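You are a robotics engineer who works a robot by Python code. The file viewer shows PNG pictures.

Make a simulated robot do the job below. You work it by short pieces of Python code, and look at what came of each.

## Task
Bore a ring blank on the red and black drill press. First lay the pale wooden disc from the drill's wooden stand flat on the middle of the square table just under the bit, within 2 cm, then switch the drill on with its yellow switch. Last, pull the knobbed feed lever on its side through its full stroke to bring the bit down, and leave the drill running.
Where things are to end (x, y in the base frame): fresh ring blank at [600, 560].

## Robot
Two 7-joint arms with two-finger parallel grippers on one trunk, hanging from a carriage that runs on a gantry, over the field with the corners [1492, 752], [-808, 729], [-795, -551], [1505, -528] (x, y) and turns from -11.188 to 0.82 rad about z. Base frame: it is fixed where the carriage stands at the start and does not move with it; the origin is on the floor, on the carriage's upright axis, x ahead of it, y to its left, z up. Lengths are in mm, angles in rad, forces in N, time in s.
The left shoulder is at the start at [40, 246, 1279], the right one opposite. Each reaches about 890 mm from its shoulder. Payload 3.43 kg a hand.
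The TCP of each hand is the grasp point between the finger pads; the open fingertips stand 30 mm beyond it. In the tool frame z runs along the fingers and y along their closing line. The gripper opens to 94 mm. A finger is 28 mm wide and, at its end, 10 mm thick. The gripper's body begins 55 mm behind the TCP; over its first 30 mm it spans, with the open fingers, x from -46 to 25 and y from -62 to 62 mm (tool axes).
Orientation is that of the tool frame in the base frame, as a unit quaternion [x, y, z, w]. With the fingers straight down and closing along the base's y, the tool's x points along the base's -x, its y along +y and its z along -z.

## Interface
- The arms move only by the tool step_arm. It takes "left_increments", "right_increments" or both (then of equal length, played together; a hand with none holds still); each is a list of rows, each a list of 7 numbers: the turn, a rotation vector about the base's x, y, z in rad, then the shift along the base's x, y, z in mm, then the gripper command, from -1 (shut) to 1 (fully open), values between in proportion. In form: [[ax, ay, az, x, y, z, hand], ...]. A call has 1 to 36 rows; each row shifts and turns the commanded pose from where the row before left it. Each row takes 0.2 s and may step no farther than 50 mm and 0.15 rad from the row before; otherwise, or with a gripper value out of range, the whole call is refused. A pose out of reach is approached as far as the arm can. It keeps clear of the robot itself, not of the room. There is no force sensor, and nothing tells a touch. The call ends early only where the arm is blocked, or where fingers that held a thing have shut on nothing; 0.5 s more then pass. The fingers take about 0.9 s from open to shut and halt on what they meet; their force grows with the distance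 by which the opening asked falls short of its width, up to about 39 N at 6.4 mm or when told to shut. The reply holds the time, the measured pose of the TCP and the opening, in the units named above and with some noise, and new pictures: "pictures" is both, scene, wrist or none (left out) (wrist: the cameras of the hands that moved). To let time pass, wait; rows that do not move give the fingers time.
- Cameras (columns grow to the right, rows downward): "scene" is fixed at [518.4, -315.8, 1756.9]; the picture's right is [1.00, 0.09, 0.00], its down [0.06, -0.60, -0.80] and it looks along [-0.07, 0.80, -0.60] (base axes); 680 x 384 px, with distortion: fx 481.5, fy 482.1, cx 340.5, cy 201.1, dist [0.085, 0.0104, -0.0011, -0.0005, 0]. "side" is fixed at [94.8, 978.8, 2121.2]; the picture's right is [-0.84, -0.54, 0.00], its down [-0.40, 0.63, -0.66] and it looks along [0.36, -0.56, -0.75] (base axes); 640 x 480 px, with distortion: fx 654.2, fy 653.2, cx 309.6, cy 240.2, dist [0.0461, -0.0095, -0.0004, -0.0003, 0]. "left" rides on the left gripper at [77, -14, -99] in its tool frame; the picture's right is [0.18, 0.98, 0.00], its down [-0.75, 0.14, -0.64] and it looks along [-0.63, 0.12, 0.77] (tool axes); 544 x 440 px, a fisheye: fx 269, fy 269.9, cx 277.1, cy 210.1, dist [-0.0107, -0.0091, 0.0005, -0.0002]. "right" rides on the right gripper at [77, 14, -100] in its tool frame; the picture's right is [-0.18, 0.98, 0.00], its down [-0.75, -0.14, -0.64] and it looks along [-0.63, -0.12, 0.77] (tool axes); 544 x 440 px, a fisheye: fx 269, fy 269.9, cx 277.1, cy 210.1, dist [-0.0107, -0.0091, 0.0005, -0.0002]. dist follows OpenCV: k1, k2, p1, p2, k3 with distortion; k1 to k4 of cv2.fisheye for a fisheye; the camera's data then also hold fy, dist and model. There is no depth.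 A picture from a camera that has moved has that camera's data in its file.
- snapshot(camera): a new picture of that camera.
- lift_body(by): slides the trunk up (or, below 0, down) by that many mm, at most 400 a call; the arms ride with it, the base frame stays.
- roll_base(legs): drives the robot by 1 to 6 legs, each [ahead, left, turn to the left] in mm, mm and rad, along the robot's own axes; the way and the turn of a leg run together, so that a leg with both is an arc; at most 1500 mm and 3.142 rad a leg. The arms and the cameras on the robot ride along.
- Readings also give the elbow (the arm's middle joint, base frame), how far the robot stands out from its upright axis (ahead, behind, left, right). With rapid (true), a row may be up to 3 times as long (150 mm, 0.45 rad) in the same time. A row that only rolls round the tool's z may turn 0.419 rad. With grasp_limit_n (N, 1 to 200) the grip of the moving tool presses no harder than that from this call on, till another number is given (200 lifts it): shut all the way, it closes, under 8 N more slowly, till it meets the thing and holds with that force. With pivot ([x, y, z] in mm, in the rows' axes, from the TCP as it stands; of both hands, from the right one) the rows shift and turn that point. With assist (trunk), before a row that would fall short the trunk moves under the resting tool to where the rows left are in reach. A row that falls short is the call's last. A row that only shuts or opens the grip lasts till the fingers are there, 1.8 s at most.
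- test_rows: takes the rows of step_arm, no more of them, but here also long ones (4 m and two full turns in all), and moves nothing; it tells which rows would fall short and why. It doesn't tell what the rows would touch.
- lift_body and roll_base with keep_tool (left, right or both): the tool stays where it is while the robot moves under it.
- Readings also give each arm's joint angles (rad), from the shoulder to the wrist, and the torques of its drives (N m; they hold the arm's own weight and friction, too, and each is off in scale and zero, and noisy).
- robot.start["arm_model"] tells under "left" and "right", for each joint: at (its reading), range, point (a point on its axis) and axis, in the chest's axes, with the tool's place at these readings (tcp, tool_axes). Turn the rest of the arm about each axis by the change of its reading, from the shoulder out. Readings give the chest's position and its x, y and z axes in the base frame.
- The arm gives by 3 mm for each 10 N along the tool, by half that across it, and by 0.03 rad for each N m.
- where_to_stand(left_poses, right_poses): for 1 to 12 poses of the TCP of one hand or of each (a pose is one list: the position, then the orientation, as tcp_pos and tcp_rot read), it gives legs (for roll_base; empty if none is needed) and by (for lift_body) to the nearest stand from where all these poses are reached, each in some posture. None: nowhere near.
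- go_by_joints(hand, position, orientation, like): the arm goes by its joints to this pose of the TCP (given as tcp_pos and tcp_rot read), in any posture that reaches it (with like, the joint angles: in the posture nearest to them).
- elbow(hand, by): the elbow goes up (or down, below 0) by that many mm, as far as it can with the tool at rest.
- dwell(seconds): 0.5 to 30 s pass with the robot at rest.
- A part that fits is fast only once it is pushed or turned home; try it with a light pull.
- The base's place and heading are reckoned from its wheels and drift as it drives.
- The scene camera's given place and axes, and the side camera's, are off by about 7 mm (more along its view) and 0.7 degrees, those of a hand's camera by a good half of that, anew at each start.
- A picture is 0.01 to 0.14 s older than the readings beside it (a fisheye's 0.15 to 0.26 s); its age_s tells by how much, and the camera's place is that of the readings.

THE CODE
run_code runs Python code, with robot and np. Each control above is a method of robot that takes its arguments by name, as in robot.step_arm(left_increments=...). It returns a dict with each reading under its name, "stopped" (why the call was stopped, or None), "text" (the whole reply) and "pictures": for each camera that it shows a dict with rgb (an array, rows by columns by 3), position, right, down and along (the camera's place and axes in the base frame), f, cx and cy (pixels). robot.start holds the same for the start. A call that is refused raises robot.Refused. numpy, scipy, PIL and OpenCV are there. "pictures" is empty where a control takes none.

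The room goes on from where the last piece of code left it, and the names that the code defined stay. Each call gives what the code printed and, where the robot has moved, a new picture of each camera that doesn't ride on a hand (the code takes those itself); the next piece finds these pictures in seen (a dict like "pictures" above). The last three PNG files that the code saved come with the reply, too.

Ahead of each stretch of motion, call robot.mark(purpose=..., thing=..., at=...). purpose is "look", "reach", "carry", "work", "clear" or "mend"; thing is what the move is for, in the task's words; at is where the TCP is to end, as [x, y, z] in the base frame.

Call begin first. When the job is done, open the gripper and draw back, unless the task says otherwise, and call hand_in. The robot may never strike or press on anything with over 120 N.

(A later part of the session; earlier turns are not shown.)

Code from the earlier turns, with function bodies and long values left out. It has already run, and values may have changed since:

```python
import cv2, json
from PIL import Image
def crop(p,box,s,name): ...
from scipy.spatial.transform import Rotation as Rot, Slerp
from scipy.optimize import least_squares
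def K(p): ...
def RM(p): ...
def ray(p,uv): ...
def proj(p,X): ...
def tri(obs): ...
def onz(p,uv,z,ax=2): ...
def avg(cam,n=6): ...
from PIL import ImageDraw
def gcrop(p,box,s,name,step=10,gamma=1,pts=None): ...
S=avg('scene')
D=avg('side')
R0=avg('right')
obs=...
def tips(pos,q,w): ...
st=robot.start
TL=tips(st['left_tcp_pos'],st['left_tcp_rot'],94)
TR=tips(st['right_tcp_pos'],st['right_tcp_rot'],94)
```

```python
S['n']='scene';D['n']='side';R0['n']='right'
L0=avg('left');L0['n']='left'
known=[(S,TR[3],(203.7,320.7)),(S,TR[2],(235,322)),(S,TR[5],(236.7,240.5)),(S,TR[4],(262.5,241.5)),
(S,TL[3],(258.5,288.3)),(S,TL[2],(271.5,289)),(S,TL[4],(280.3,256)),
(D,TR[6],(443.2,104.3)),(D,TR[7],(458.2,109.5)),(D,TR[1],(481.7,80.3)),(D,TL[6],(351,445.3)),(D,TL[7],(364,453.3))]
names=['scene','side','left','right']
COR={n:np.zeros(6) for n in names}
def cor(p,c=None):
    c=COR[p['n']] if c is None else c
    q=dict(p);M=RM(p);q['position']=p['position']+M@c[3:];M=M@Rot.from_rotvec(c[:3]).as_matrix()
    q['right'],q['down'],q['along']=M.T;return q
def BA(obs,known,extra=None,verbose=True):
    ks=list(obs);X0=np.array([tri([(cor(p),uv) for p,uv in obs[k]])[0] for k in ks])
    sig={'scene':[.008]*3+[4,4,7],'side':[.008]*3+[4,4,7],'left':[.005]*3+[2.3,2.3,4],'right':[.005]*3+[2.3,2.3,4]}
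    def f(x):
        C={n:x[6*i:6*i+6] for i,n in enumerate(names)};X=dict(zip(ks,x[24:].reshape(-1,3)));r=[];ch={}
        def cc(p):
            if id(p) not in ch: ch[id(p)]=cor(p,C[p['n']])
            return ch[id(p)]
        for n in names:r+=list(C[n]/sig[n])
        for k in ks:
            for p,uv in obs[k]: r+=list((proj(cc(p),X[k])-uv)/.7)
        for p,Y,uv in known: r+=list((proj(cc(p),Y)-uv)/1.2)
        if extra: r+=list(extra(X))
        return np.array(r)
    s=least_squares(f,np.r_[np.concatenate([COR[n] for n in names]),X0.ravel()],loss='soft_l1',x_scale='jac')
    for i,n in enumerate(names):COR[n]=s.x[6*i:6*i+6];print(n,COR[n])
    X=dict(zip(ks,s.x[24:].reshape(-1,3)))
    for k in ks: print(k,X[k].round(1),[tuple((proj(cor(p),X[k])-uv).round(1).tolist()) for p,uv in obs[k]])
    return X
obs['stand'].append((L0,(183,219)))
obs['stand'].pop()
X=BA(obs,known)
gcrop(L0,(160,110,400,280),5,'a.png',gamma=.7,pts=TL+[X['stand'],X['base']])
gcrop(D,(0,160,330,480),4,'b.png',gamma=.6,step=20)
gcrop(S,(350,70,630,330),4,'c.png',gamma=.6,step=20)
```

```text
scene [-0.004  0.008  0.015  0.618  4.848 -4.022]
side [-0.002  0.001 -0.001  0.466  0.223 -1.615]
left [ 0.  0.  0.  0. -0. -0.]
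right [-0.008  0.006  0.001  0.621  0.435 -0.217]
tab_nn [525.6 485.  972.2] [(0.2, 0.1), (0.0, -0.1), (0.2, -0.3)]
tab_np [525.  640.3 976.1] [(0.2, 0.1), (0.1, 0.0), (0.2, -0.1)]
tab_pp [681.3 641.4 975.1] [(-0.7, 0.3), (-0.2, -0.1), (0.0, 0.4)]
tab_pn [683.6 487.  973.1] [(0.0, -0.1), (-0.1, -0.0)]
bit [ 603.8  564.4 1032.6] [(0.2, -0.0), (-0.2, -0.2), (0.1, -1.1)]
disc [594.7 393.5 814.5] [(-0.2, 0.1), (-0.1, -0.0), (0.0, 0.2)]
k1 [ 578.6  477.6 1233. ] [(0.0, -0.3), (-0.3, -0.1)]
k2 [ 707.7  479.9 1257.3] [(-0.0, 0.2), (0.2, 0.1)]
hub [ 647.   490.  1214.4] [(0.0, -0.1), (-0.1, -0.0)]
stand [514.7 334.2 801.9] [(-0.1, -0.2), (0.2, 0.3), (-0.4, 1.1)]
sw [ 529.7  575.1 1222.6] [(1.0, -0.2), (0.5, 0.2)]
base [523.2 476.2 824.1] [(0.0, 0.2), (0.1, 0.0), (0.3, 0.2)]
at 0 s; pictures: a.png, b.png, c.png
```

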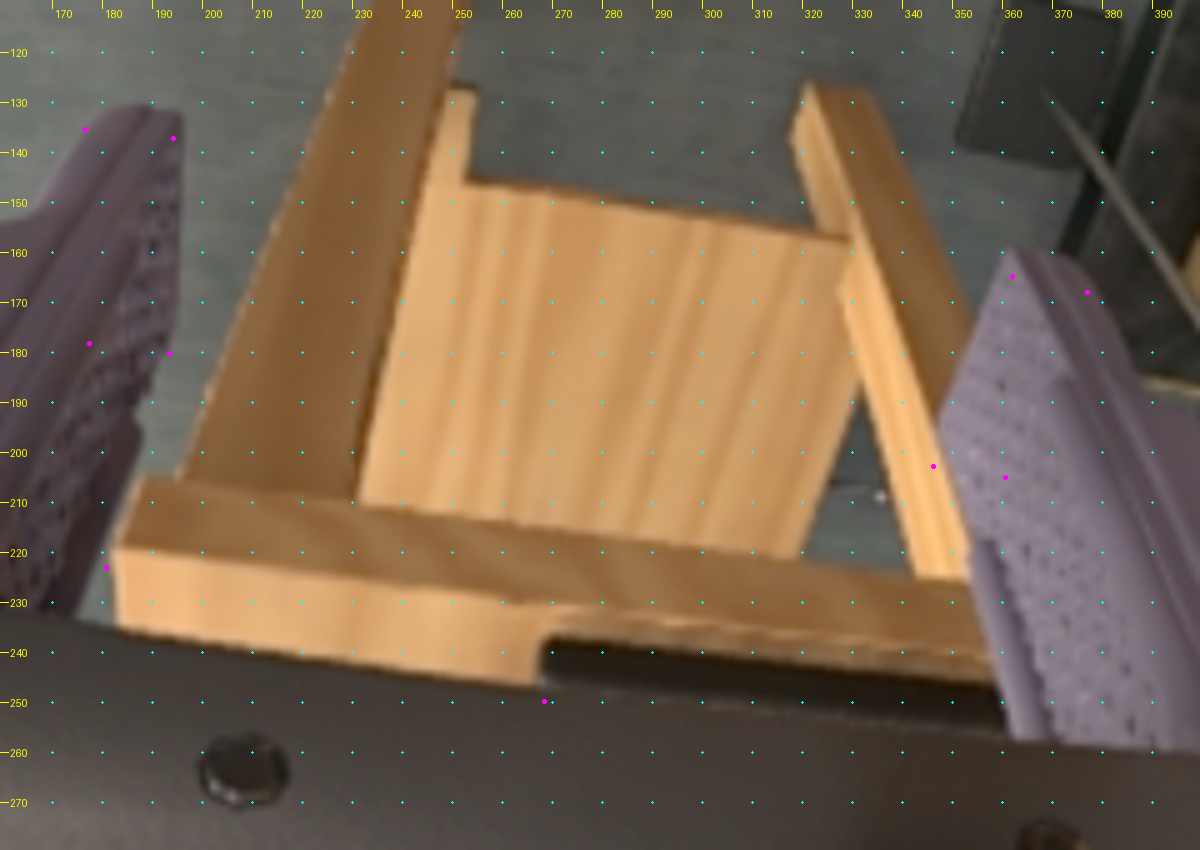

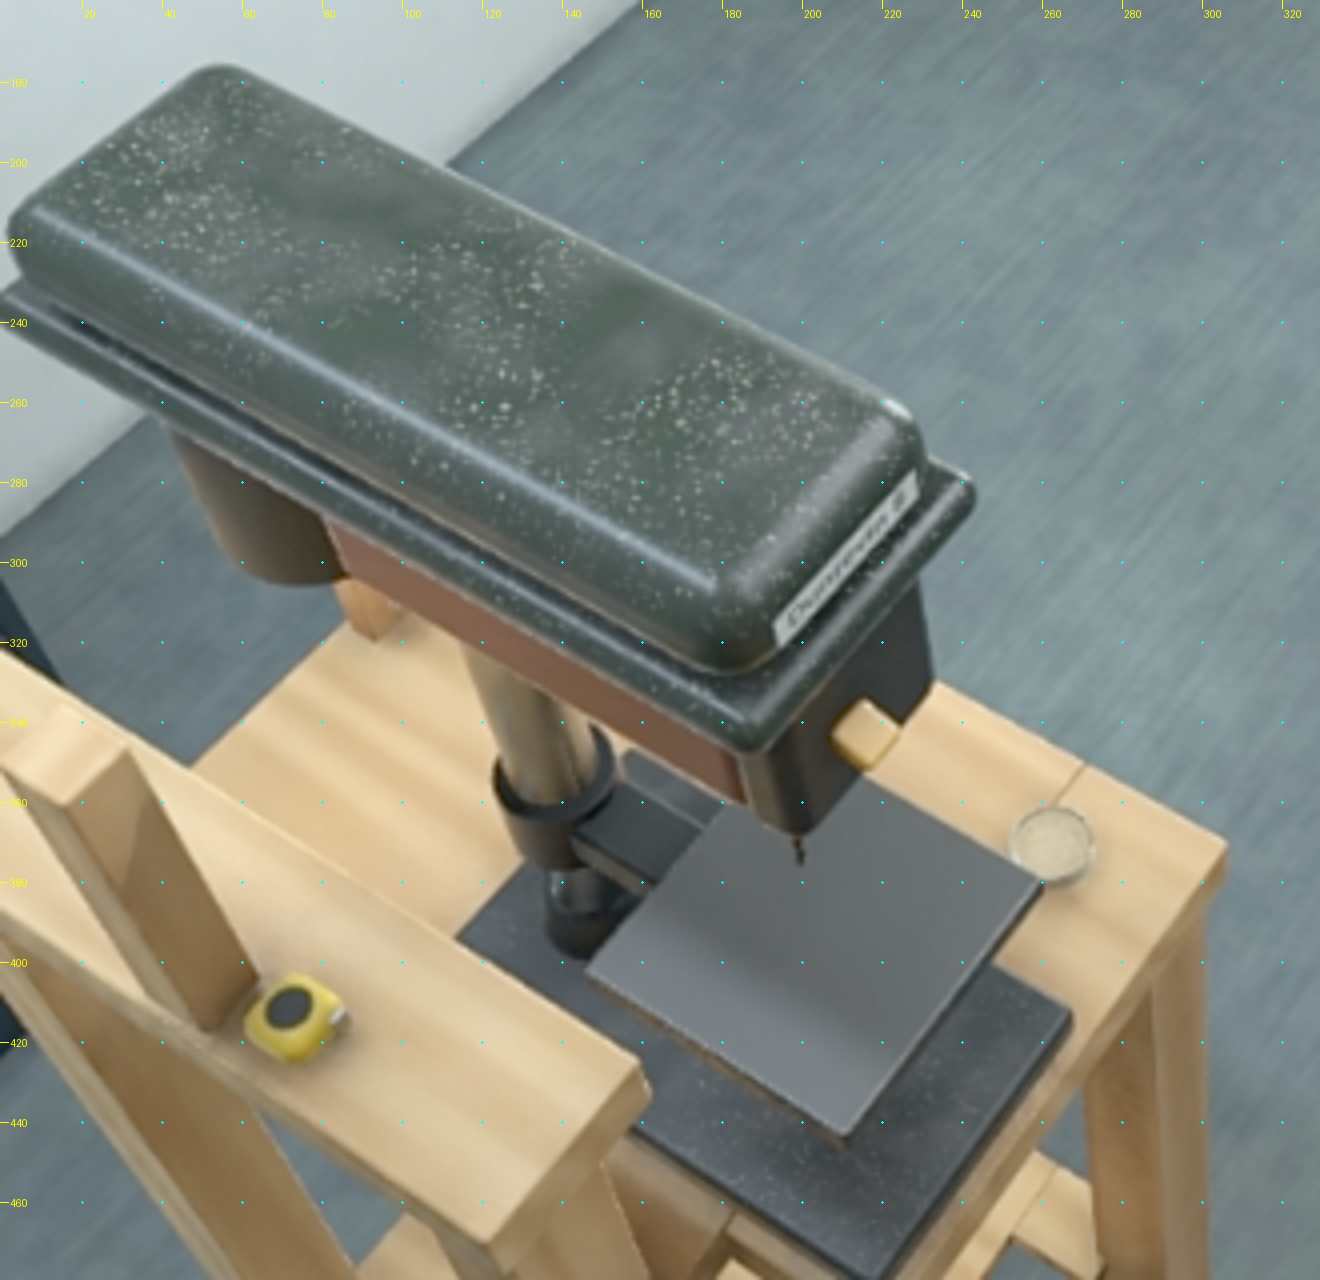

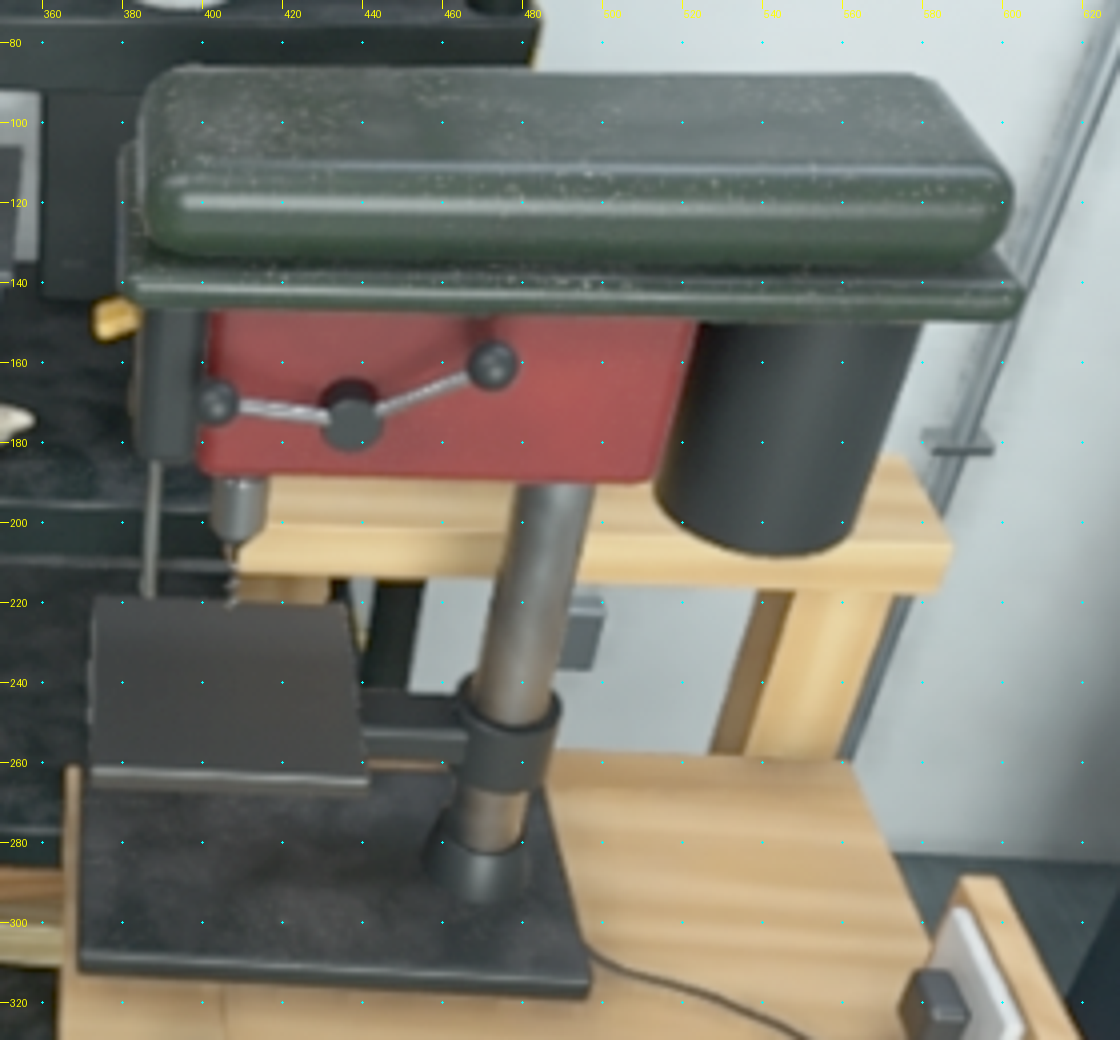

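```python
obs['stand'].append((L0,(183,219)))
YAW=0.01
def extra(X):
    t=[X[k] for k in ['tab_nn','tab_np','tab_pp','tab_pn']];c=np.mean(t,0)
    return [(p[2]-c[2])/.7 for p in t]+list((c[:2]-[600,560])/3.)
X=BA(obs,known,extra)
AM=robot.start['arm_model']
def fk(h,q,chest=np.array([0,0,1279.4])):
    m=AM[h];Rr=np.eye(3);t=np.zeros(3);pts=[]
    for i in range(7):
        p=np.array(m['point'][i]);a=np.array(m['axis'][i]);a=a/np.linalg.norm(a)
        pts.append(Rr@p+t+chest)
        Ri=Rot.from_rotvec(a*(q[i]-m['at'][i])).as_matrix()
        t=t+Rr@(p-Ri@p);Rr=Rr@Ri
    return Rr@np.array(m['tcp'])+t+chest,Rr@np.array(m['tool_axes']).T,pts
def ik(h,pos,Rm,q0,chest=np.array([0,0,1279.4]),w=.5):
    lo,hi=np.array(AM[h]['range']).T
    def f(q):
        p,M,_=fk(h,q,chest);return np.r_[p-pos,200*Rot.from_matrix(M@Rm.T).as_rotvec(),w*(q-q0)]
    s=least_squares(f,np.clip(q0,lo+.031,hi-.031),bounds=(lo+.03,hi-.03));return s.x,np.linalg.norm(s.fun[:6])
Rdown=np.diag([-1.,1,-1])
def Rt(th,yaw=0): return Rot.from_euler('z',yaw,degrees=True).as_matrix()@Rot.from_euler('y',-th,degrees=True).as_matrix()@Rdown
def Rlev(phi,sgn=1,tilt=0):
    r=np.array([np.cos(np.radians(phi)),0,np.sin(np.radians(phi))]);y=np.array([0,1.,0]);t=np.radians(tilt)
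    z=y*np.cos(t)-r*np.sin(t);x=sgn*(r*np.cos(t)+y*np.sin(t));return np.array([x,np.cross(z,x),z]).T
q=np.array(st['left_joint angles'])
seq=[((510,393,900),Rt(55)),((578,393,833),Rt(55)),((520,480,1020),Rt(55)),((587,563,1005),Rt(55)),((480,563,1060),Rt(60)),((500,563,1200),Rt(90)),((480,480,1230),Rt(90,40))]
hub=np.array([647,478,1214.4])
for phi in range(165,350,20):
    r=np.array([np.cos(np.radians(phi)),0,np.sin(np.radians(phi))]);M=Rlev(phi)
    seq.append((hub+72*r-M[:,2]*18,M))
for p,M in seq:
    q,e=ik('left',np.array(p,float),M,q);print(np.round(p),q.round(2),round(e,1),fk('left',q)[2][3].round())
```

```text
scene [-0.004  0.008  0.018  0.712  4.927 -2.91 ]
side [-0.003  0.001 -0.002  0.019 -0.426 -1.3  ]
left [-0.003 -0.002 -0.001 -1.004  1.697 -1.242]
right [-0.006  0.004  0.001  0.757  0.299  0.333]
tab_nn [524.7 484.2 972.6] [(0.1, -0.3), (0.2, -0.5), (0.5, -0.2)]
tab_np [524.9 639.8 973.1] [(0.2, 0.5), (-0.0, 0.2), (-0.1, -0.2)]
tab_pp [681.1 640.9 972.9] [(-0.7, 0.3), (-0.2, -0.0), (-0.0, 0.4)]
tab_pn [682.4 484.7 972.9] [(-0.1, -0.0), (-0.2, 0.0)]
bit [ 603.6  563.8 1031. ] [(0.2, -0.0), (-0.2, -0.2), (0.1, -1.1)]
disc [593.8 392.9 813. ] [(-0.1, 0.1), (-0.0, 0.0), (0.1, 0.2)]
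k1 [ 578.7  477.3 1231.4] [(0.0, -0.2), (-0.3, -0.1)]
k2 [ 707.8  479.4 1255.5] [(-0.0, 0.1), (0.2, 0.1)]
hub [ 647.1  489.5 1212.7] [(0.0, -0.1), (-0.1, -0.0)]
stand [513.4 334.4 799.1] [(-0.2, -0.0), (0.2, 1.0), (-0.3, 0.8), (-0.2, 0.2)]
sw [ 529.7  574.5 1221.2] [(0.8, -0.2), (0.5, 0.2)]
base [522.4 475.7 822.7] [(0.0, 0.2), (0.2, 0.1), (0.4, 0.2)]
[510 393 900] [ 0.02  1.24 -0.61  1.97  0.   -0.59  1.3 ] 0.0 [  68.  561. 1154.]
[578 393 833] [ 0.22  0.96 -0.7   1.61 -0.03 -0.47  1.14] 0.0 [ 109.  513. 1080.]
[ 520  480 1020] [ 0.29  1.65 -0.72  2.01 -0.19 -0.37  1.7 ] 0.0 [  60.  585. 1293.]
[ 587  563 1005] [ 0.45  1.42 -0.69  1.6  -0.36 -0.15  1.51] 0.0 [  92.  578. 1228.]
[ 480  563 1060] [ 0.49  1.89 -1.07  1.98  0.08 -0.13  1.71] 0.0 [  15.  576. 1357.]
[ 500  563 1200] [ 0.61  1.93 -1.19  2.01  0.6  -0.16  1.62] 0.0 [  -3.  574. 1360.]
[ 480  480 1230] [-0.21  2.05 -0.24  2.38  0.44 -1.5   1.79] 0.0 [ 102.  550. 1420.]
[ 577.  460. 1233.] [-1.12  2.19  0.72  1.8   0.65 -1.98 -0.46] 84.4 [ 242.  510. 1351.]
[ 575.  460. 1208.] [-1.12  2.2   0.66  1.83  0.7  -1.98 -0.08] 87.6 [ 244.  510. 1350.]
[ 582.  460. 1184.] [-1.12  2.23  0.58  1.82  0.77 -1.98  0.28] 92.2 [ 250.  504. 1352.]
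[ 596.  460. 1163.] [-1.12  2.28  0.51  1.81  0.85 -1.98  0.62] 99.8 [ 260.  494. 1355.]
[ 617.  460. 1149.] [-1.12  2.32  0.45  1.79  0.93 -1.98  0.95] 110.5 [ 270.  484. 1359.]
[ 641.  460. 1143.] [-1.12  2.37  0.42  1.75  0.99 -1.98  1.26] 123.0 [ 278.  474. 1362.]
[ 666.  460. 1145.] [-1.12  2.4   0.41  1.72  1.03 -1.98  1.57] 134.5 [ 285.  466. 1366.]
[ 688.  460. 1155.] [-1.12  2.43  0.42  1.67  1.05 -1.98  1.87] 142.9 [ 291.  458. 1368.]
[ 706.  460. 1173.] [-1.12  2.45  0.45  1.63  1.06 -1.98  2.16] 146.4 [ 294.  453. 1371.]
[ 717.  460. 1196.] [-1.12  2.46  0.48  1.58  1.06 -1.98  2.46] 144.4 [ 297.  449. 1372.]
at 0 s; pictures: none, as the robot has not moved
```

```python
rng=np.random.default_rng(0)
def levpose(phi,sgn=1,tilt=0,back=18):
    r=np.array([np.cos(np.radians(phi)),0,np.sin(np.radians(phi))]);M=Rlev(phi,sgn,tilt);return hub+72*r-M[:,2]*back,M
def pl(p,M): return list(map(float,p))+list(map(float,Rot.from_matrix(M).as_quat()))
for h in ['left','right']:
  for sgn in (1,-1):
    r=robot.where_to_stand(**{h+'_poses':[pl(*levpose(f,sgn)) for f in range(165,350,30)]});print(h,sgn,r['text'])
lo,hi=np.array(AM['left']['range']).T
for phi in (165,225,285,345):
    p,M=levpose(phi)
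    res=sorted([ik('left',p,M,rng.uniform(lo,hi),w=.1) for i in range(10)],key=lambda a:a[1])
    for q,e in res[:3]:print(phi,q.round(2),round(e,1),fk('left',q)[2][3].round())
for ch in [(0,0),(0,200),(100,200),(0,300),(200,100),(150,250)]:
    q=np.array(st['right_joint angles']);print(ch)
    for phi in (165,225,285,345):
        c=np.array([*ch,1279.4]);q,e=ik('right',*levpose(phi),q,c);print('  ',phi,q.round(2),round(e,1),fk('right',q,c)[2][3].round())
```

```text
left 1 legs: [[150.0, -75.0, 0.0]]
by: 0.0
left -1 legs: [[150.0, 0.0, 0.0]]
by: 0.0
right 1 legs: [[225.0, 225.0, 0.0]]
by: 0.0
right -1 legs: [[225.0, 225.0, 0.0]]
by: 0.0
165 [ 0.92 -0.25  0.2   1.34  1.44  0.29 -2.52] 0.0 [ 321.  168. 1104.]
165 [ 0.94 -0.37  0.38  1.4   1.26  0.43 -2.6 ] 0.0 [ 316.  134. 1115.]
165 [ 0.94 -0.37  0.38  1.4   1.26  0.43 -2.6 ] 0.0 [ 316.  134. 1115.]
225 [ 0.89 -0.25  0.26  1.16  1.44  0.33 -1.26] 0.0 [ 316.  170. 1095.]
225 [ 0.89 -0.25  0.26  1.16  1.44  0.33 -1.26] 0.0 [ 316.  170. 1095.]
225 [ 1.49  0.06  1.95  0.06  1.44  1.97 -0.8 ] 50.9 [ 374.  296. 1241.]
285 [ 1.24 -0.37  1.05  0.83  0.92  0.95 -0.37] 0.0 [ 353.  149. 1190.]
285 [ 1.25 -0.02  1.83  0.06 -1.41  1.31 -2.39] 0.0 [ 359.  269. 1165.]
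285 [ 1.36  0.56 -1.57  0.99 -0.   -1.98  2.04] 12.7 [ 337.  399. 1215.]
345 [ 1.45 -0.31  1.56  0.66  0.03  1.21 -0.12] 0.0 [ 370.  173. 1239.]
345 [ 1.44  0.37 -1.63  0.65  0.2  -1.85  2.83] 0.0 [ 364.  339. 1236.]
345 [ 1.37 -0.    1.63  0.06 -0.76  1.48 -0.82] 0.0 [ 372.  277. 1210.]
(0, 0)
   165 [ 1.48 -0.37 -1.57  0.76 -0.    0.33 -2.97] 64.7 [ 343.  -94. 1253.]
   225 [ 1.75 -0.37 -2.35  0.82  0.58  0.14 -2.97] 126.0 [ 347. -102. 1311.]
   285 [ 1.71 -0.37 -2.54  0.52  0.79  0.34 -2.97] 278.1 [ 350. -107. 1296.]
   345 [ 1.67 -0.37 -2.54  0.06  1.26  0.85 -2.97] 431.9 [ 350. -107. 1283.]
(0, 200)
   165 [ 1.84 -0.18 -2.49  0.96  0.92  0.2  -2.13] 0.0 [ 365.   32. 1343.]
   225 [ 1.36 -0.37 -2.54  0.15  1.1   0.5  -2.94] 11.0 [ 337.   93. 1191.]
   285 [ 1.45 -0.31 -2.54  0.06  1.24  0.73 -2.97] 188.5 [ 352.   75. 1216.]
   345 [ 1.72 -0.3  -2.54  0.06  1.44  1.11 -2.97] 355.9 [ 359.   72. 1300.]
(100, 200)
   165 [ 2.08 -0.15 -2.52  1.47  0.94 -0.09 -2.29] 0.0 [ 443.   23. 1418.]
   225 [ 1.43 -0.34 -2.54  0.41  1.24  0.47 -2.97] 66.2 [ 446.   85. 1211.]
   285 [ 1.45 -0.35 -2.54  0.06  1.44  0.84 -2.97] 167.0 [ 446.   88. 1215.]
   345 [ 1.75 -0.37 -2.54  0.06  1.44  1.17 -2.97] 324.5 [ 449.   93. 1308.]
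(0, 300)
   165 [ 1.43 -0.24 -2.54  0.06  1.44  0.6  -1.57] 43.4 [ 358.  153. 1210.]
   225 [ 1.32 -0.23 -2.54  0.06  1.38  0.59 -2.77] 27.0 [ 349.  150. 1173.]
   285 [ 1.44 -0.18 -2.54  0.06  1.44  0.78 -2.97] 162.7 [ 364.  131. 1212.]
   345 [ 1.7  -0.2  -2.54  0.06  1.44  1.1  -2.97] 337.6 [ 369.  140. 1297.]
(200, 100)
   165 [ 2.16 -0.37 -2.37  1.51  0.79 -0.33 -2.25] 0.0 [ 509.   -3. 1431.]
   225 [ 2.17 -0.37 -2.41  1.51  0.64 -0.26 -2.97] 69.6 [ 507.   -4. 1435.]
   285 [ 2.5  -0.37 -2.12  1.88 -0.28 -0.82 -2.97] 221.8 [ 436.    2. 1515.]
   345 [ 2.09 -0.37 -2.27  1.86 -1.44 -1.98 -2.97] 266.5 [ 516.   -1. 1415.]
(150, 250)
   165 [ 2.17 -0.03 -2.54  1.78  0.98 -0.15 -2.45] 0.0 [ 484.   32. 1449.]
   225 [ 2.32 -0.2  -2.54  1.77  0.68 -0.29 -2.97] 94.7 [ 448.   89. 1484.]
   285 [ 2.24 -0.37 -2.25  2.03 -0.8  -1.47 -2.97] 198.3 [ 442.  149. 1455.]
   345 [ 2.12 -0.37 -2.5   1.83 -1.44 -1.98 -2.97] 194.5 [ 467.  144. 1419.]
at 0 s; pictures: scene, side
```

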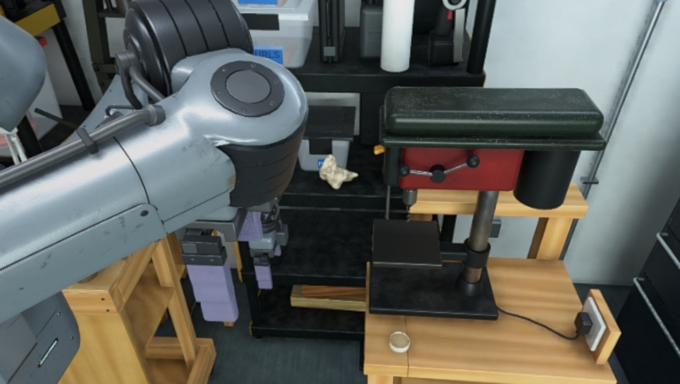

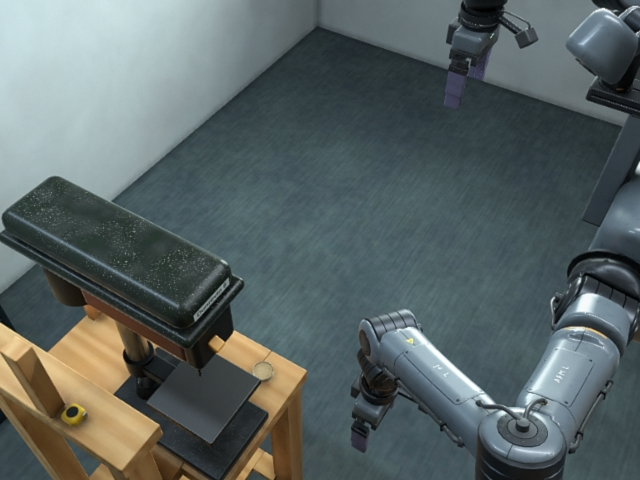

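```python
from scipy.interpolate import CubicSpline, PchipInterpolator
from scipy.spatial.transform import RotationSpline
CMD={h:[np.array(st[h+'_tcp_pos']),Rdown.copy(),1.0] for h in ('left','right')}
def gw(w): return w/47.-1
def plan(h,wps,v=35,w=.12,g=None,nmin=3):
    p0,M0,g0=CMD[h];g=g0 if g is None else g
    Ps=np.array([p0]+[np.array(a[0],float) for a in wps]);Rs=Rot.from_matrix([M0]+[a[1] for a in wps])
    d=[max(np.linalg.norm(Ps[i+1]-Ps[i])/v,(Rs[i+1]*Rs[i].inv()).magnitude()/w,1e-3) for i in range(len(wps))]
    s=np.r_[0,np.cumsum(d)];sp=PchipInterpolator(s,Ps);rs=Slerp(s,Rs)
    n=max(nmin,int(np.ceil(s[-1]))+2)
    while True:
        vel=np.minimum(1,np.minimum(np.arange(n)+.7,n-np.arange(n)-.3)/2.5);u=np.r_[0,np.cumsum(vel)];u=np.clip(u/u[-1]*s[-1],0,s[-1])
        P=sp(u);Q=rs(u);rows=[list((Q[i+1]*Q[i].inv()).as_rotvec())+list(P[i+1]-P[i])+[g] for i in range(n)]
        A=np.array(rows)
        if np.linalg.norm(A[:,:3],axis=1).max()<.149 and np.linalg.norm(A[:,3:6],axis=1).max()<49.5:break
        n+=1
    return A.tolist(),P,Q
def show(r,h):
    print('stopped',r['stopped'],'clock',r['clock'])
    for k in ['tcp_pos','tcp_rot','width','joint angles','joint torques','elbow']:print(' ',k,r[h+'_'+k])
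    print('  err',np.array(r[h+'_tcp_pos'])-CMD[h][0],(Rot.from_quat(r[h+'_tcp_rot'])*Rot.from_matrix(CMD[h][1]).inv()).as_rotvec(),'chest',r['chest position'])
def go(h,wps,v=35,w=.12,g=None,nmin=3,**kw):
    rows,P,Q=plan(h,wps,v,w,g,nmin)
    r=robot.step_arm(**{h+'_increments':rows},**kw)
    CMD[h]=[P[-1],Q[-1].as_matrix(),rows[-1][6]];show(r,h)
    if r['stopped']:print(r['text'])
    return r
def test(h,wps,**k):
    rows,P,Q=plan(h,wps,**k);r=robot.test_rows(**{h+'_increments':rows});print(len(rows),r['text']);return r
test('left',[((525,393,882),Rt(55)),((578,393,832),Rt(55)),((520,480,1020),Rt(55)),((587,563,1005),Rt(55))])
robot.mark(purpose='reach',thing='pale wooden disc',at=[578,393,832])
r=go('left',[((525,393,882),Rt(55))])
L1=avg('left');L1['n']='left'
gcrop(L1,(130,90,430,290),4,'a.png',pts=[X['disc'],X['stand'],X['base']],step=20)
S1=avg('scene');S1['n']='scene';D1=avg('side');D1['n']='side'
T1=tips(r['left_tcp_pos'],r['left_tcp_rot'],94)
gcrop(cor(S1),(300,240,430,380),8,'b.png',pts=T1)
gcrop(cor(D1),(230,320,370,440),8,'c.png',pts=T1)
```

```text
22 every row is in reach
stopped None clock 2.4
  tcp_pos [524.3, 391.5, 880.8]
  tcp_rot [-0.001, 0.887, 0.002, 0.462]
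  width 93.9
  joint angles [0.024, 1.141, -0.572, 1.888, -0.019, -0.571, 1.223]
  joint torques [10.03, 13.61, 8.65, 4.56, 1.61, 0.35, 0.01]
  elbow [71.7, 546.7, 1121.0]
  err [-0.7 -1.5 -1.2] [ 0.003 -0.     0.004] chest [0.4, 0.8, 1279.4]
at 2 s; pictures: scene, side, a.png, b.png, c.png
```

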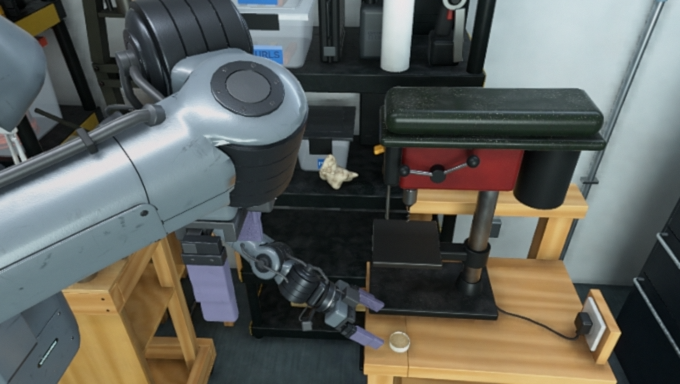

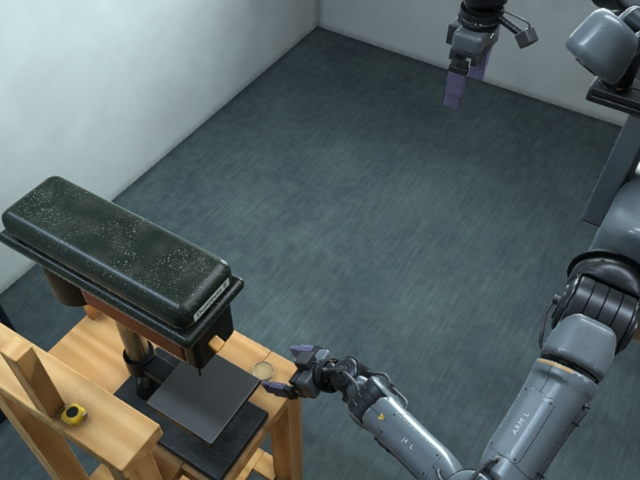

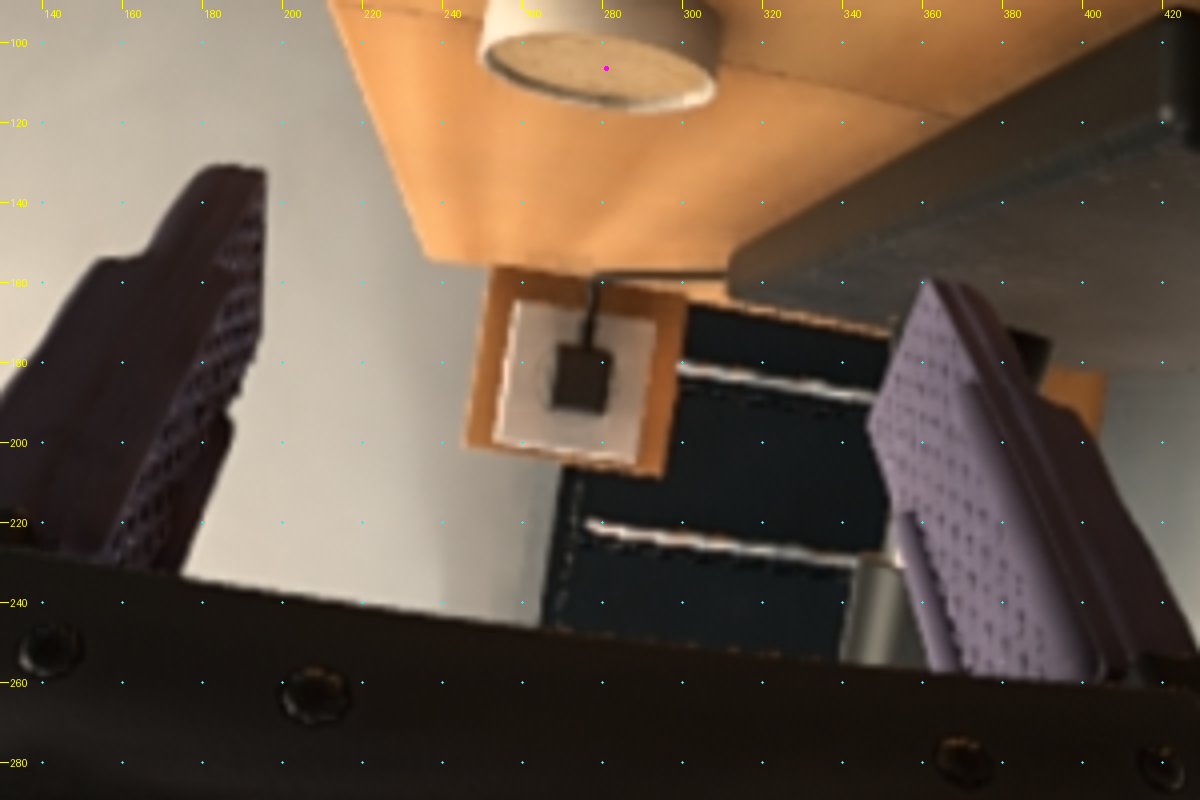

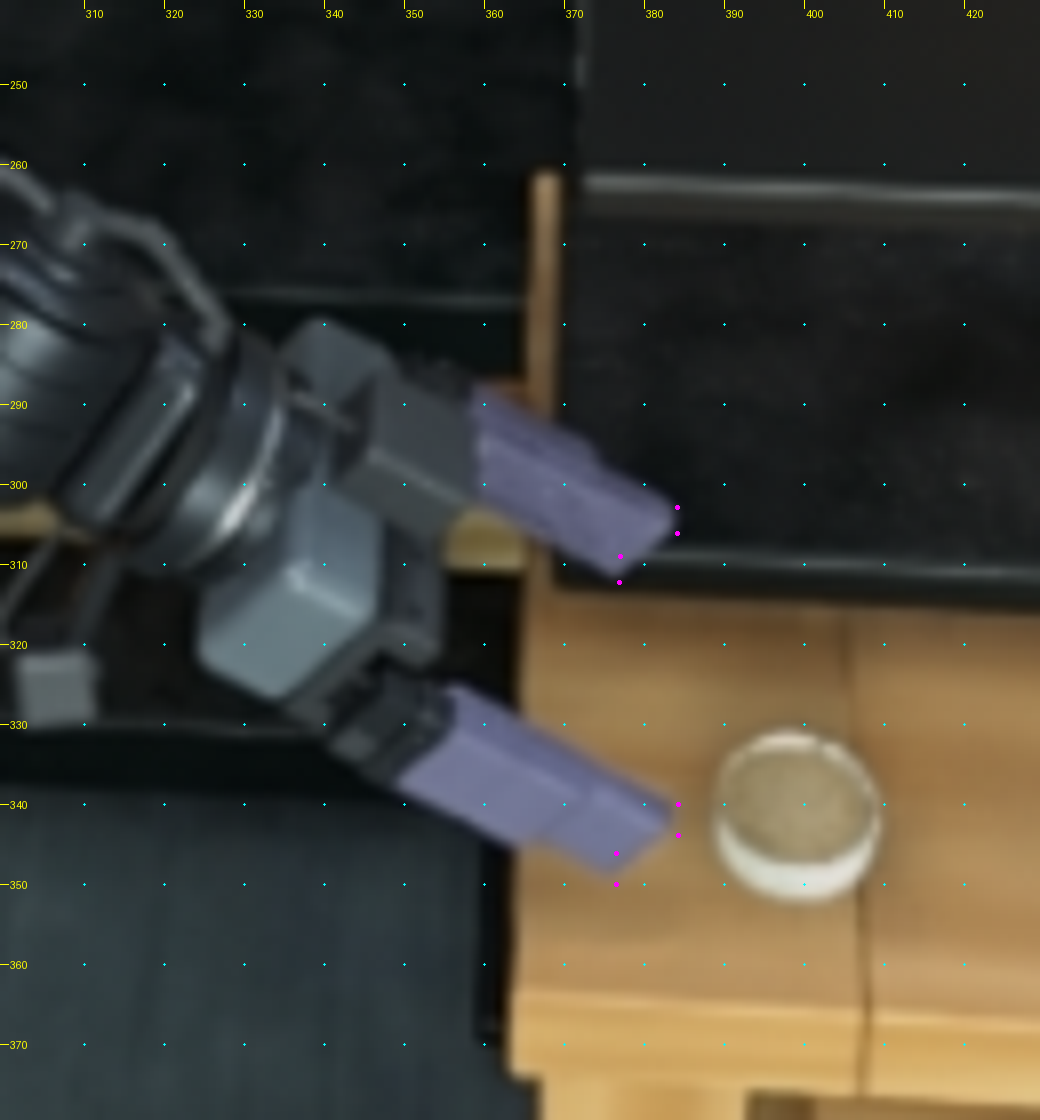

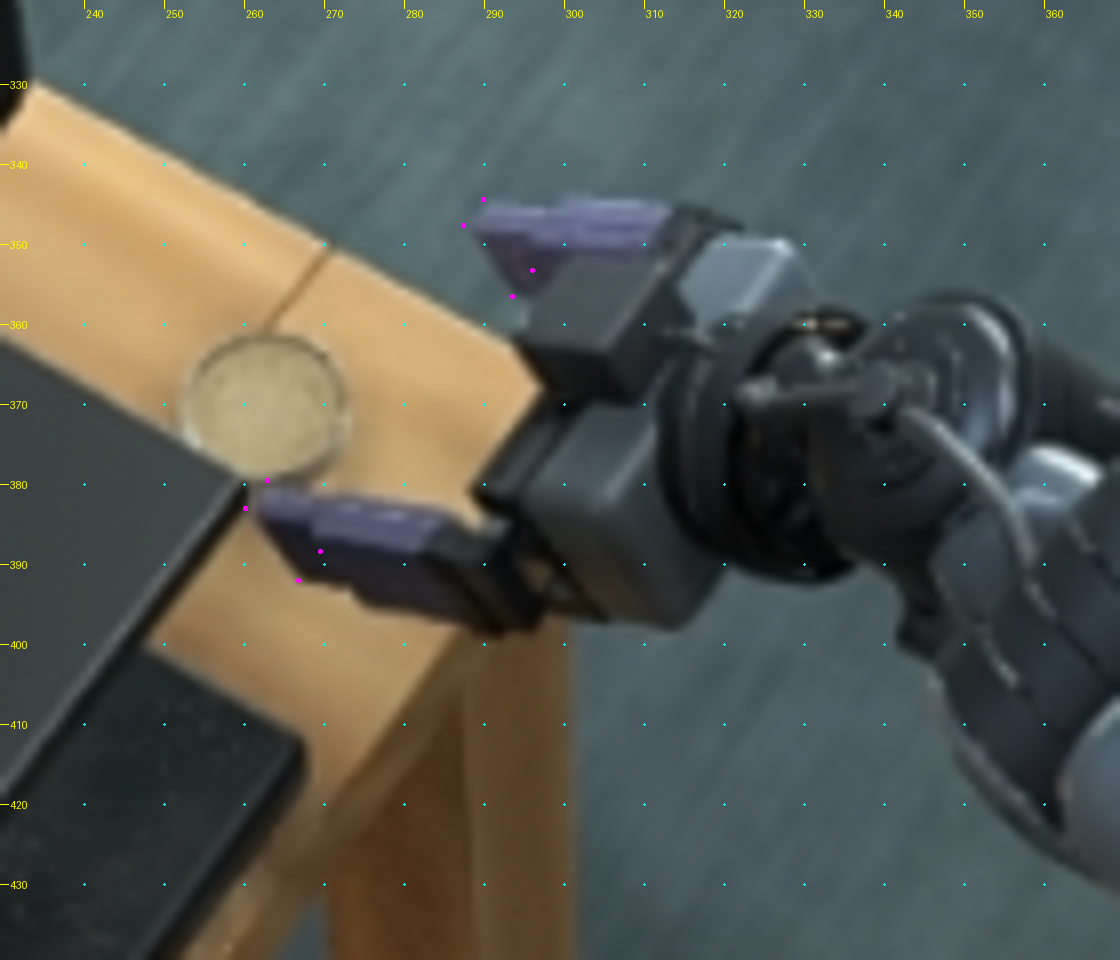

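```python
gcrop(L1,(230,60,330,130),10,'a.png',step=10,gamma=.8)
gcrop(L1,(0,0,544,300),2,'b.png',step=20,gamma=.7,pts=T1)
print(L1['position'])
```

```text
[398.9 377.7 874.7]
at 2 s; pictures: a.png, b.png
```

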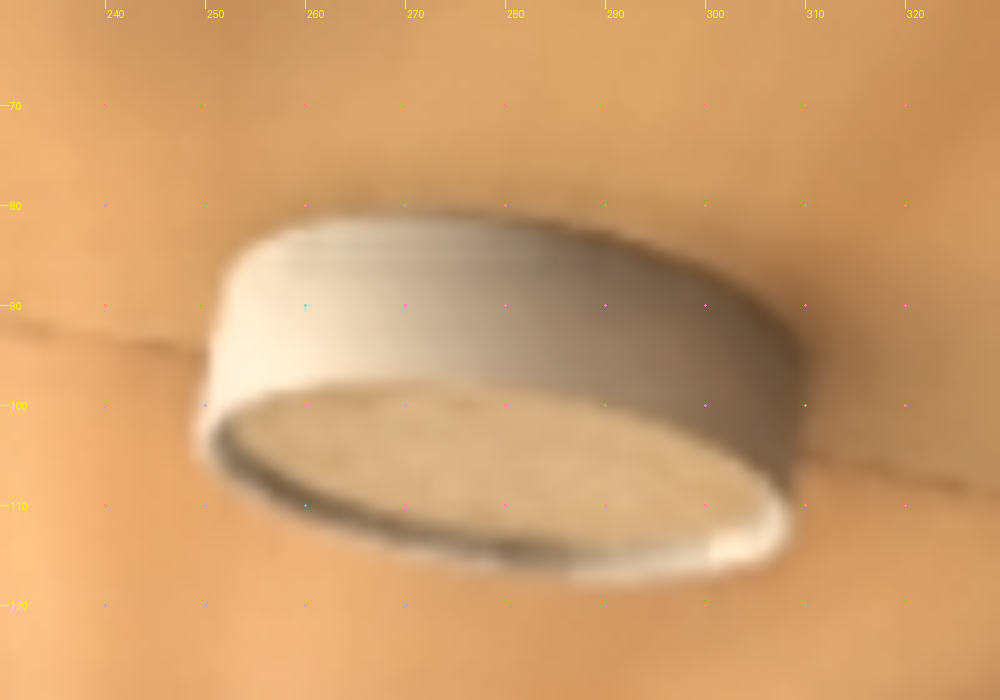

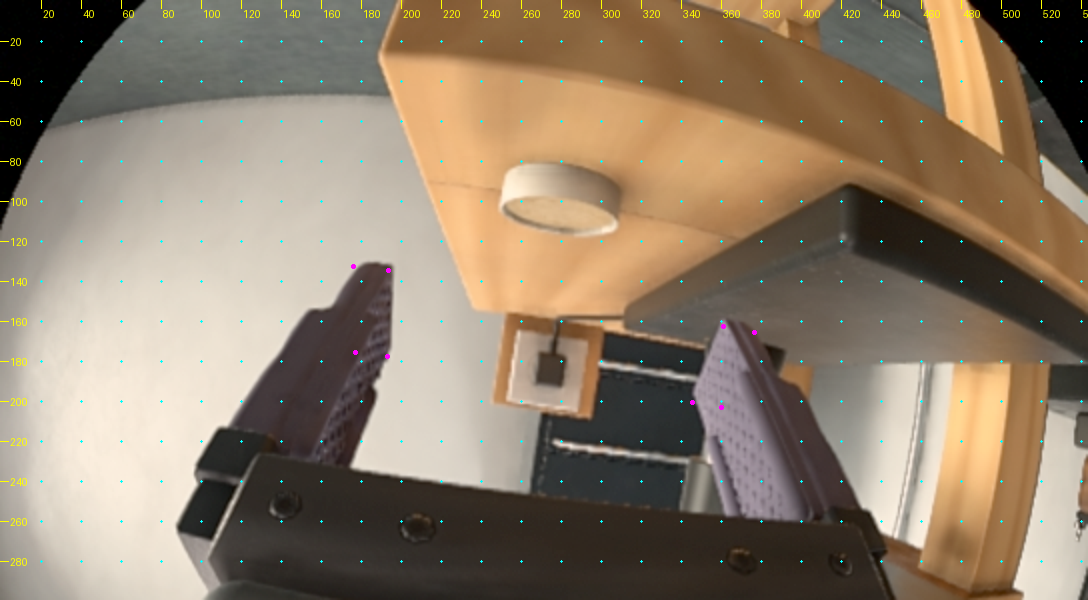

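```python
obs['disc'].append((L1,(278.8,107.8)));obs['stand'].append((L1,(190,26)));obs['base'].append((L1,(421,118)))
obs['seam']=[(L1,(213,90)),(S,(407.8,365.8)),(D,(270.8,350.3)),(R0,(396.3,110))]
known+=[(S1,T1[3],(376,349.3)),(S1,T1[5],(376.7,311.8)),(D1,T1[0],(288,347.3)),(D1,T1[7],(267,392.2)),(L1,T1[1],(195.8,131.5)),(L1,T1[5],(362,158.5))]
X=BA(obs,known,extra)
c=cor(L1);xd=X['disc'][0]
print(onz(c,(249,104),xd,0),onz(c,(308.5,111.7),xd,0),onz(c,(280,98),xd-22,0),onz(c,(282,81.5),xd-22,0))
```

```text
scene [-0.006  0.009  0.017  0.431  4.003 -4.283]
side [-0.002  0.001 -0.001  0.397 -0.012 -0.77 ]
left [-0.002 -0.003  0.     0.673  3.313 -6.415]
right [-0.009  0.004 -0.     0.744  0.236  0.431]
tab_nn [526.1 483.5 972.5] [(0.1, -0.3), (0.2, -0.6), (0.6, -0.2)]
tab_np [526.2 639.2 973. ] [(0.2, 0.5), (-0.0, 0.2), (0.0, -0.2)]
tab_pp [682.5 640.2 972.8] [(-0.8, 0.4), (-0.2, -0.0), (-0.0, 0.4)]
tab_pn [684.  484.3 972.8] [(-0.1, -0.1), (-0.2, -0.0)]
bit [ 604.9  563.2 1031. ] [(0.2, 0.0), (-0.2, -0.2), (0.1, -1.1)]
disc [595.4 391.8 814.7] [(-0.1, -0.3), (0.0, -0.5), (0.3, 0.2), (0.0, -0.2)]
k1 [ 579.7  477.5 1231.2] [(0.0, -0.2), (-0.2, -0.1)]
k2 [ 709.   479.8 1255.4] [(-0.0, 0.1), (0.2, 0.1)]
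hub [ 648.3  489.7 1212.6] [(0.0, -0.1), (-0.1, -0.0)]
stand [515.  333.6 798.9] [(-0.1, -0.1), (0.1, 0.9), (-0.2, 0.6), (-0.3, 0.2), (0.0, -0.0)]
sw [ 530.5  574.  1221.3] [(0.8, -0.2), (0.4, 0.2)]
base [525.5 472.5 820.9] [(0.7, 1.4), (0.2, -0.9), (-0.4, 0.4), (0.5, 0.1)]
seam [614.2 334.7 801.1] [(-0.2, 0.0), (0.1, 0.0), (-0.2, 0.5), (0.3, 0.1)]
[595.355 368.568 815.519] [595.355 415.349 813.479] [573.355 390.072 814.199] [573.355 389.614 801.288]
at 2 s; pictures: none, as the robot has not moved
```

```python
robot.mark(purpose='reach',thing='pale wooden disc',at=[581,392,832])
r=go('left',[((582,393.2,833.4),Rt(55))],v=22,g=gw(76))
def grip(h,g,**k):
    r=robot.step_arm(**{h+'_increments':[[0]*6+[g]]},**k);CMD[h][2]=g;show(r,h);return r
if not r['stopped']: r=grip('left',-1,grasp_limit_n=25)
rg=r
def look(cam,n=4):
    p=avg(cam,n);p['n']=cam;return p
L2=look('left');gcrop(L2,(170,90,390,260),5,'a.png',step=20)
S2=look('scene');gcrop(S2,(320,270,440,380),8,'b.png')
```

```text
stopped None clock 3.9
  tcp_pos [583.2, 392.3, 833.2]
  tcp_rot [-0.001, 0.887, 0.002, 0.462]
  width 76.2
  joint angles [0.19, 0.927, -0.627, 1.6, -0.063, -0.48, 1.089]
  joint torques [12.56, 12.45, 8.54, 5.09, 1.49, 0.35, 0.1]
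  elbow [107.2, 504.7, 1069.4]
  err [ 1.2 -0.9 -0.2] [ 0.003 -0.     0.004] chest [0.5, 1.0, 1279.4]
stopped None clock 5.7
  tcp_pos [583.1, 392.3, 833.2]
  tcp_rot [-0.001, 0.887, 0.002, 0.462]
  width 46.2
  joint angles [0.192, 0.927, -0.627, 1.6, -0.063, -0.48, 1.089]
  joint torques [12.89, 11.44, 8.53, 4.96, 1.54, 0.41, 0.06]
  elbow [107.2, 504.7, 1069.4]
  err [ 1.1 -0.9 -0.2] [ 0.003 -0.     0.004] chest [0.4, 1.0, 1279.4]
at 6 s; pictures: scene, side, a.png, b.png
```

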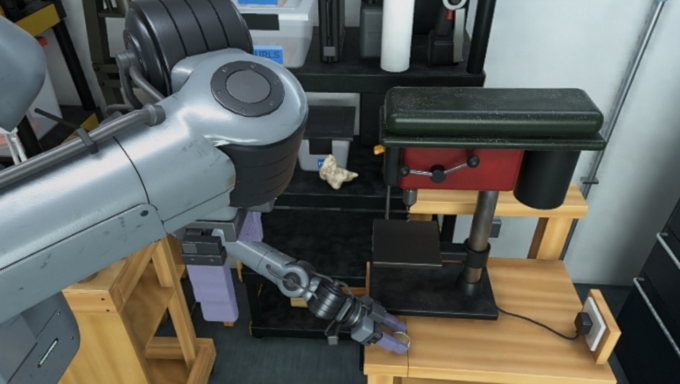

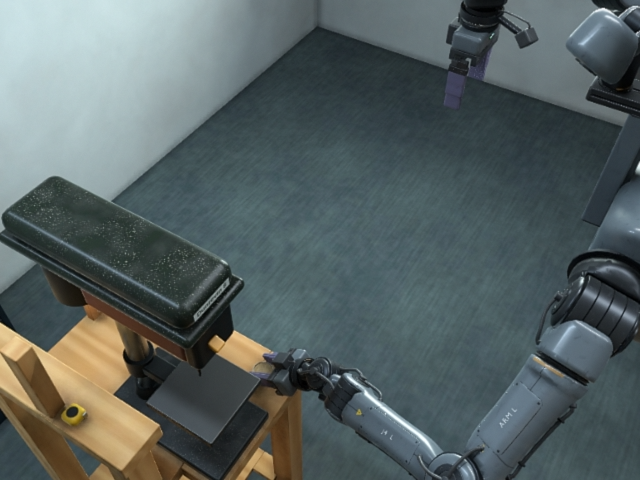

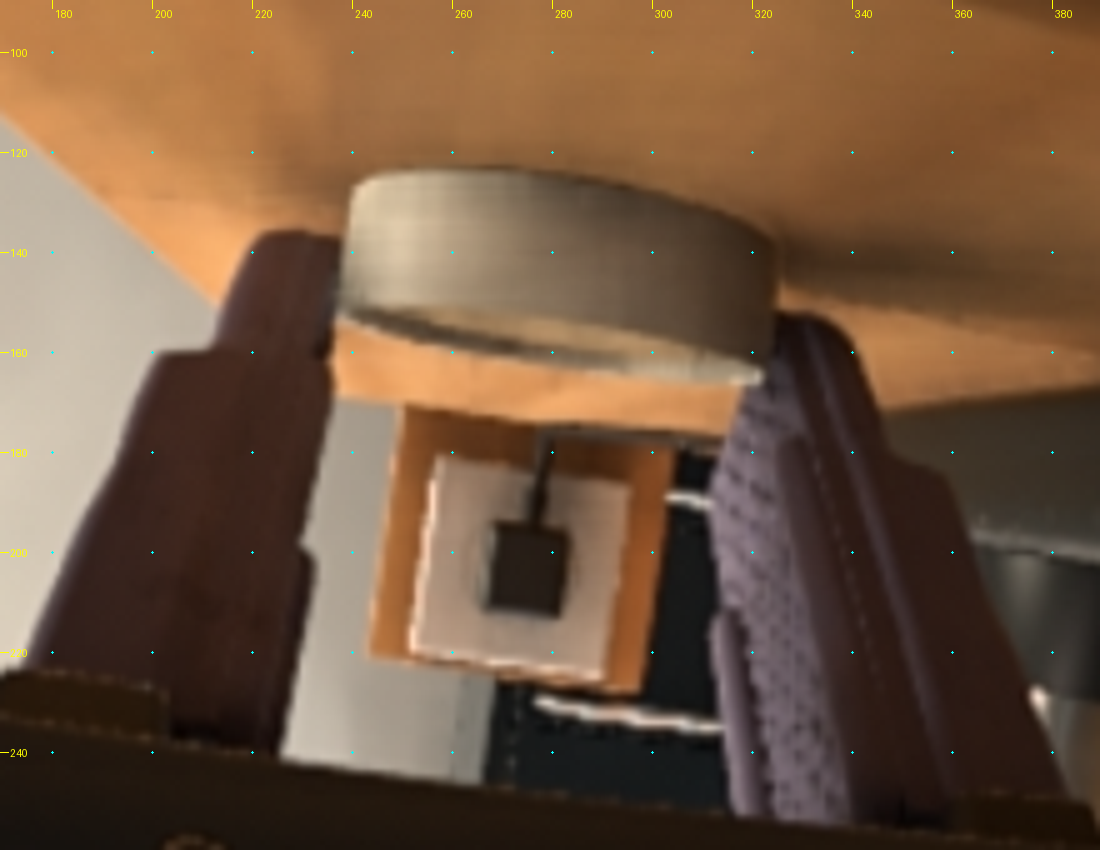

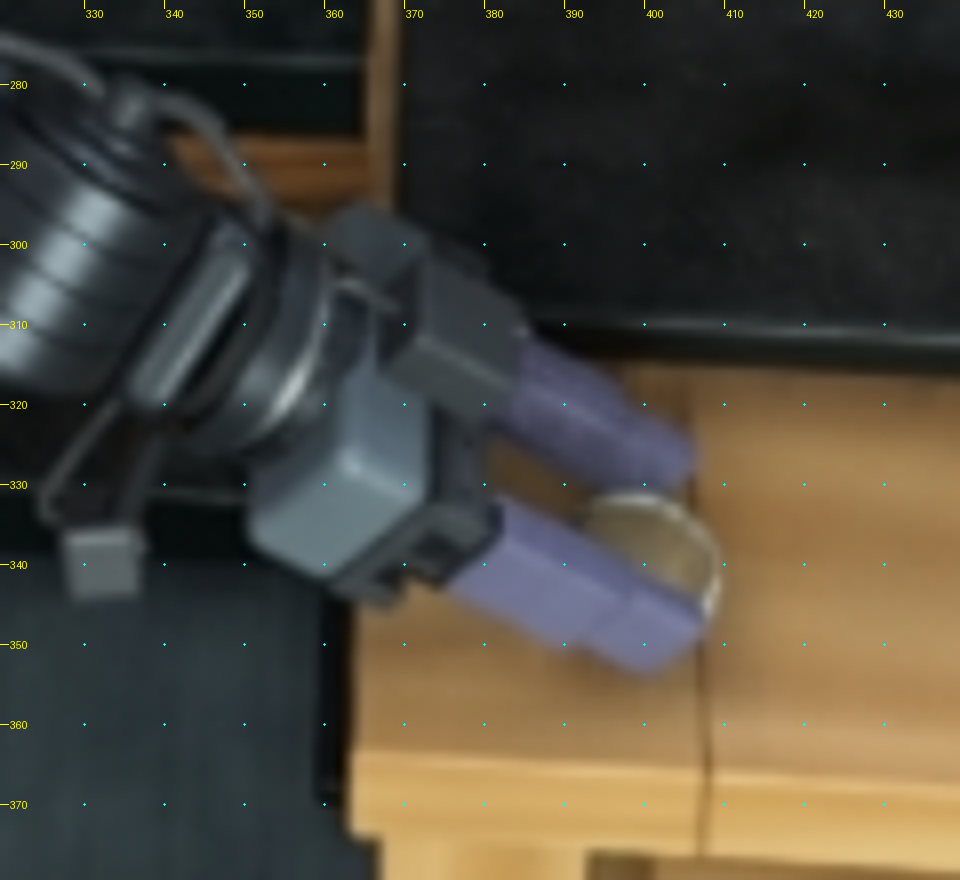

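```python
robot.mark(purpose='carry',thing='pale wooden disc',at=[592,562,1006])
r=go('left',[((576,393,880),Rt(55)),((535,402,995),Rt(55)),((510,470,1036),Rt(55)),((525,562,1028),Rt(55))],v=34)
L3=look('left');gcrop(cor(L3),(0,0,544,300),2,'a.png',step=20,gamma=.6,pts=list(X.values()))
S3=look('scene');gcrop(cor(S3),(310,170,450,290),8,'b.png',gamma=.6,pts=tips(r['left_tcp_pos'],r['left_tcp_rot'],46))
gcrop(L3,(170,90,390,260),5,'c.png',step=20,gamma=.7)
```

```text
stopped None clock 8.8
  tcp_pos [523.7, 561.8, 1027.4]
  tcp_rot [-0.001, 0.887, 0.002, 0.462]
  width 46.2
  joint angles [-0.014, 1.791, -0.541, 1.827, -0.045, -0.136, 1.765]
  joint torques [9.91, 17.5, 9.48, -2.58, 1.7, -0.28, 0.02]
  elbow [68.5, 576.6, 1334.4]
  err [-1.3 -0.2 -0.6] [ 0.003 -0.     0.004] chest [-1.0, 0.3, 1277.7]
at 9 s; pictures: scene, side, a.png, b.png, c.png
```

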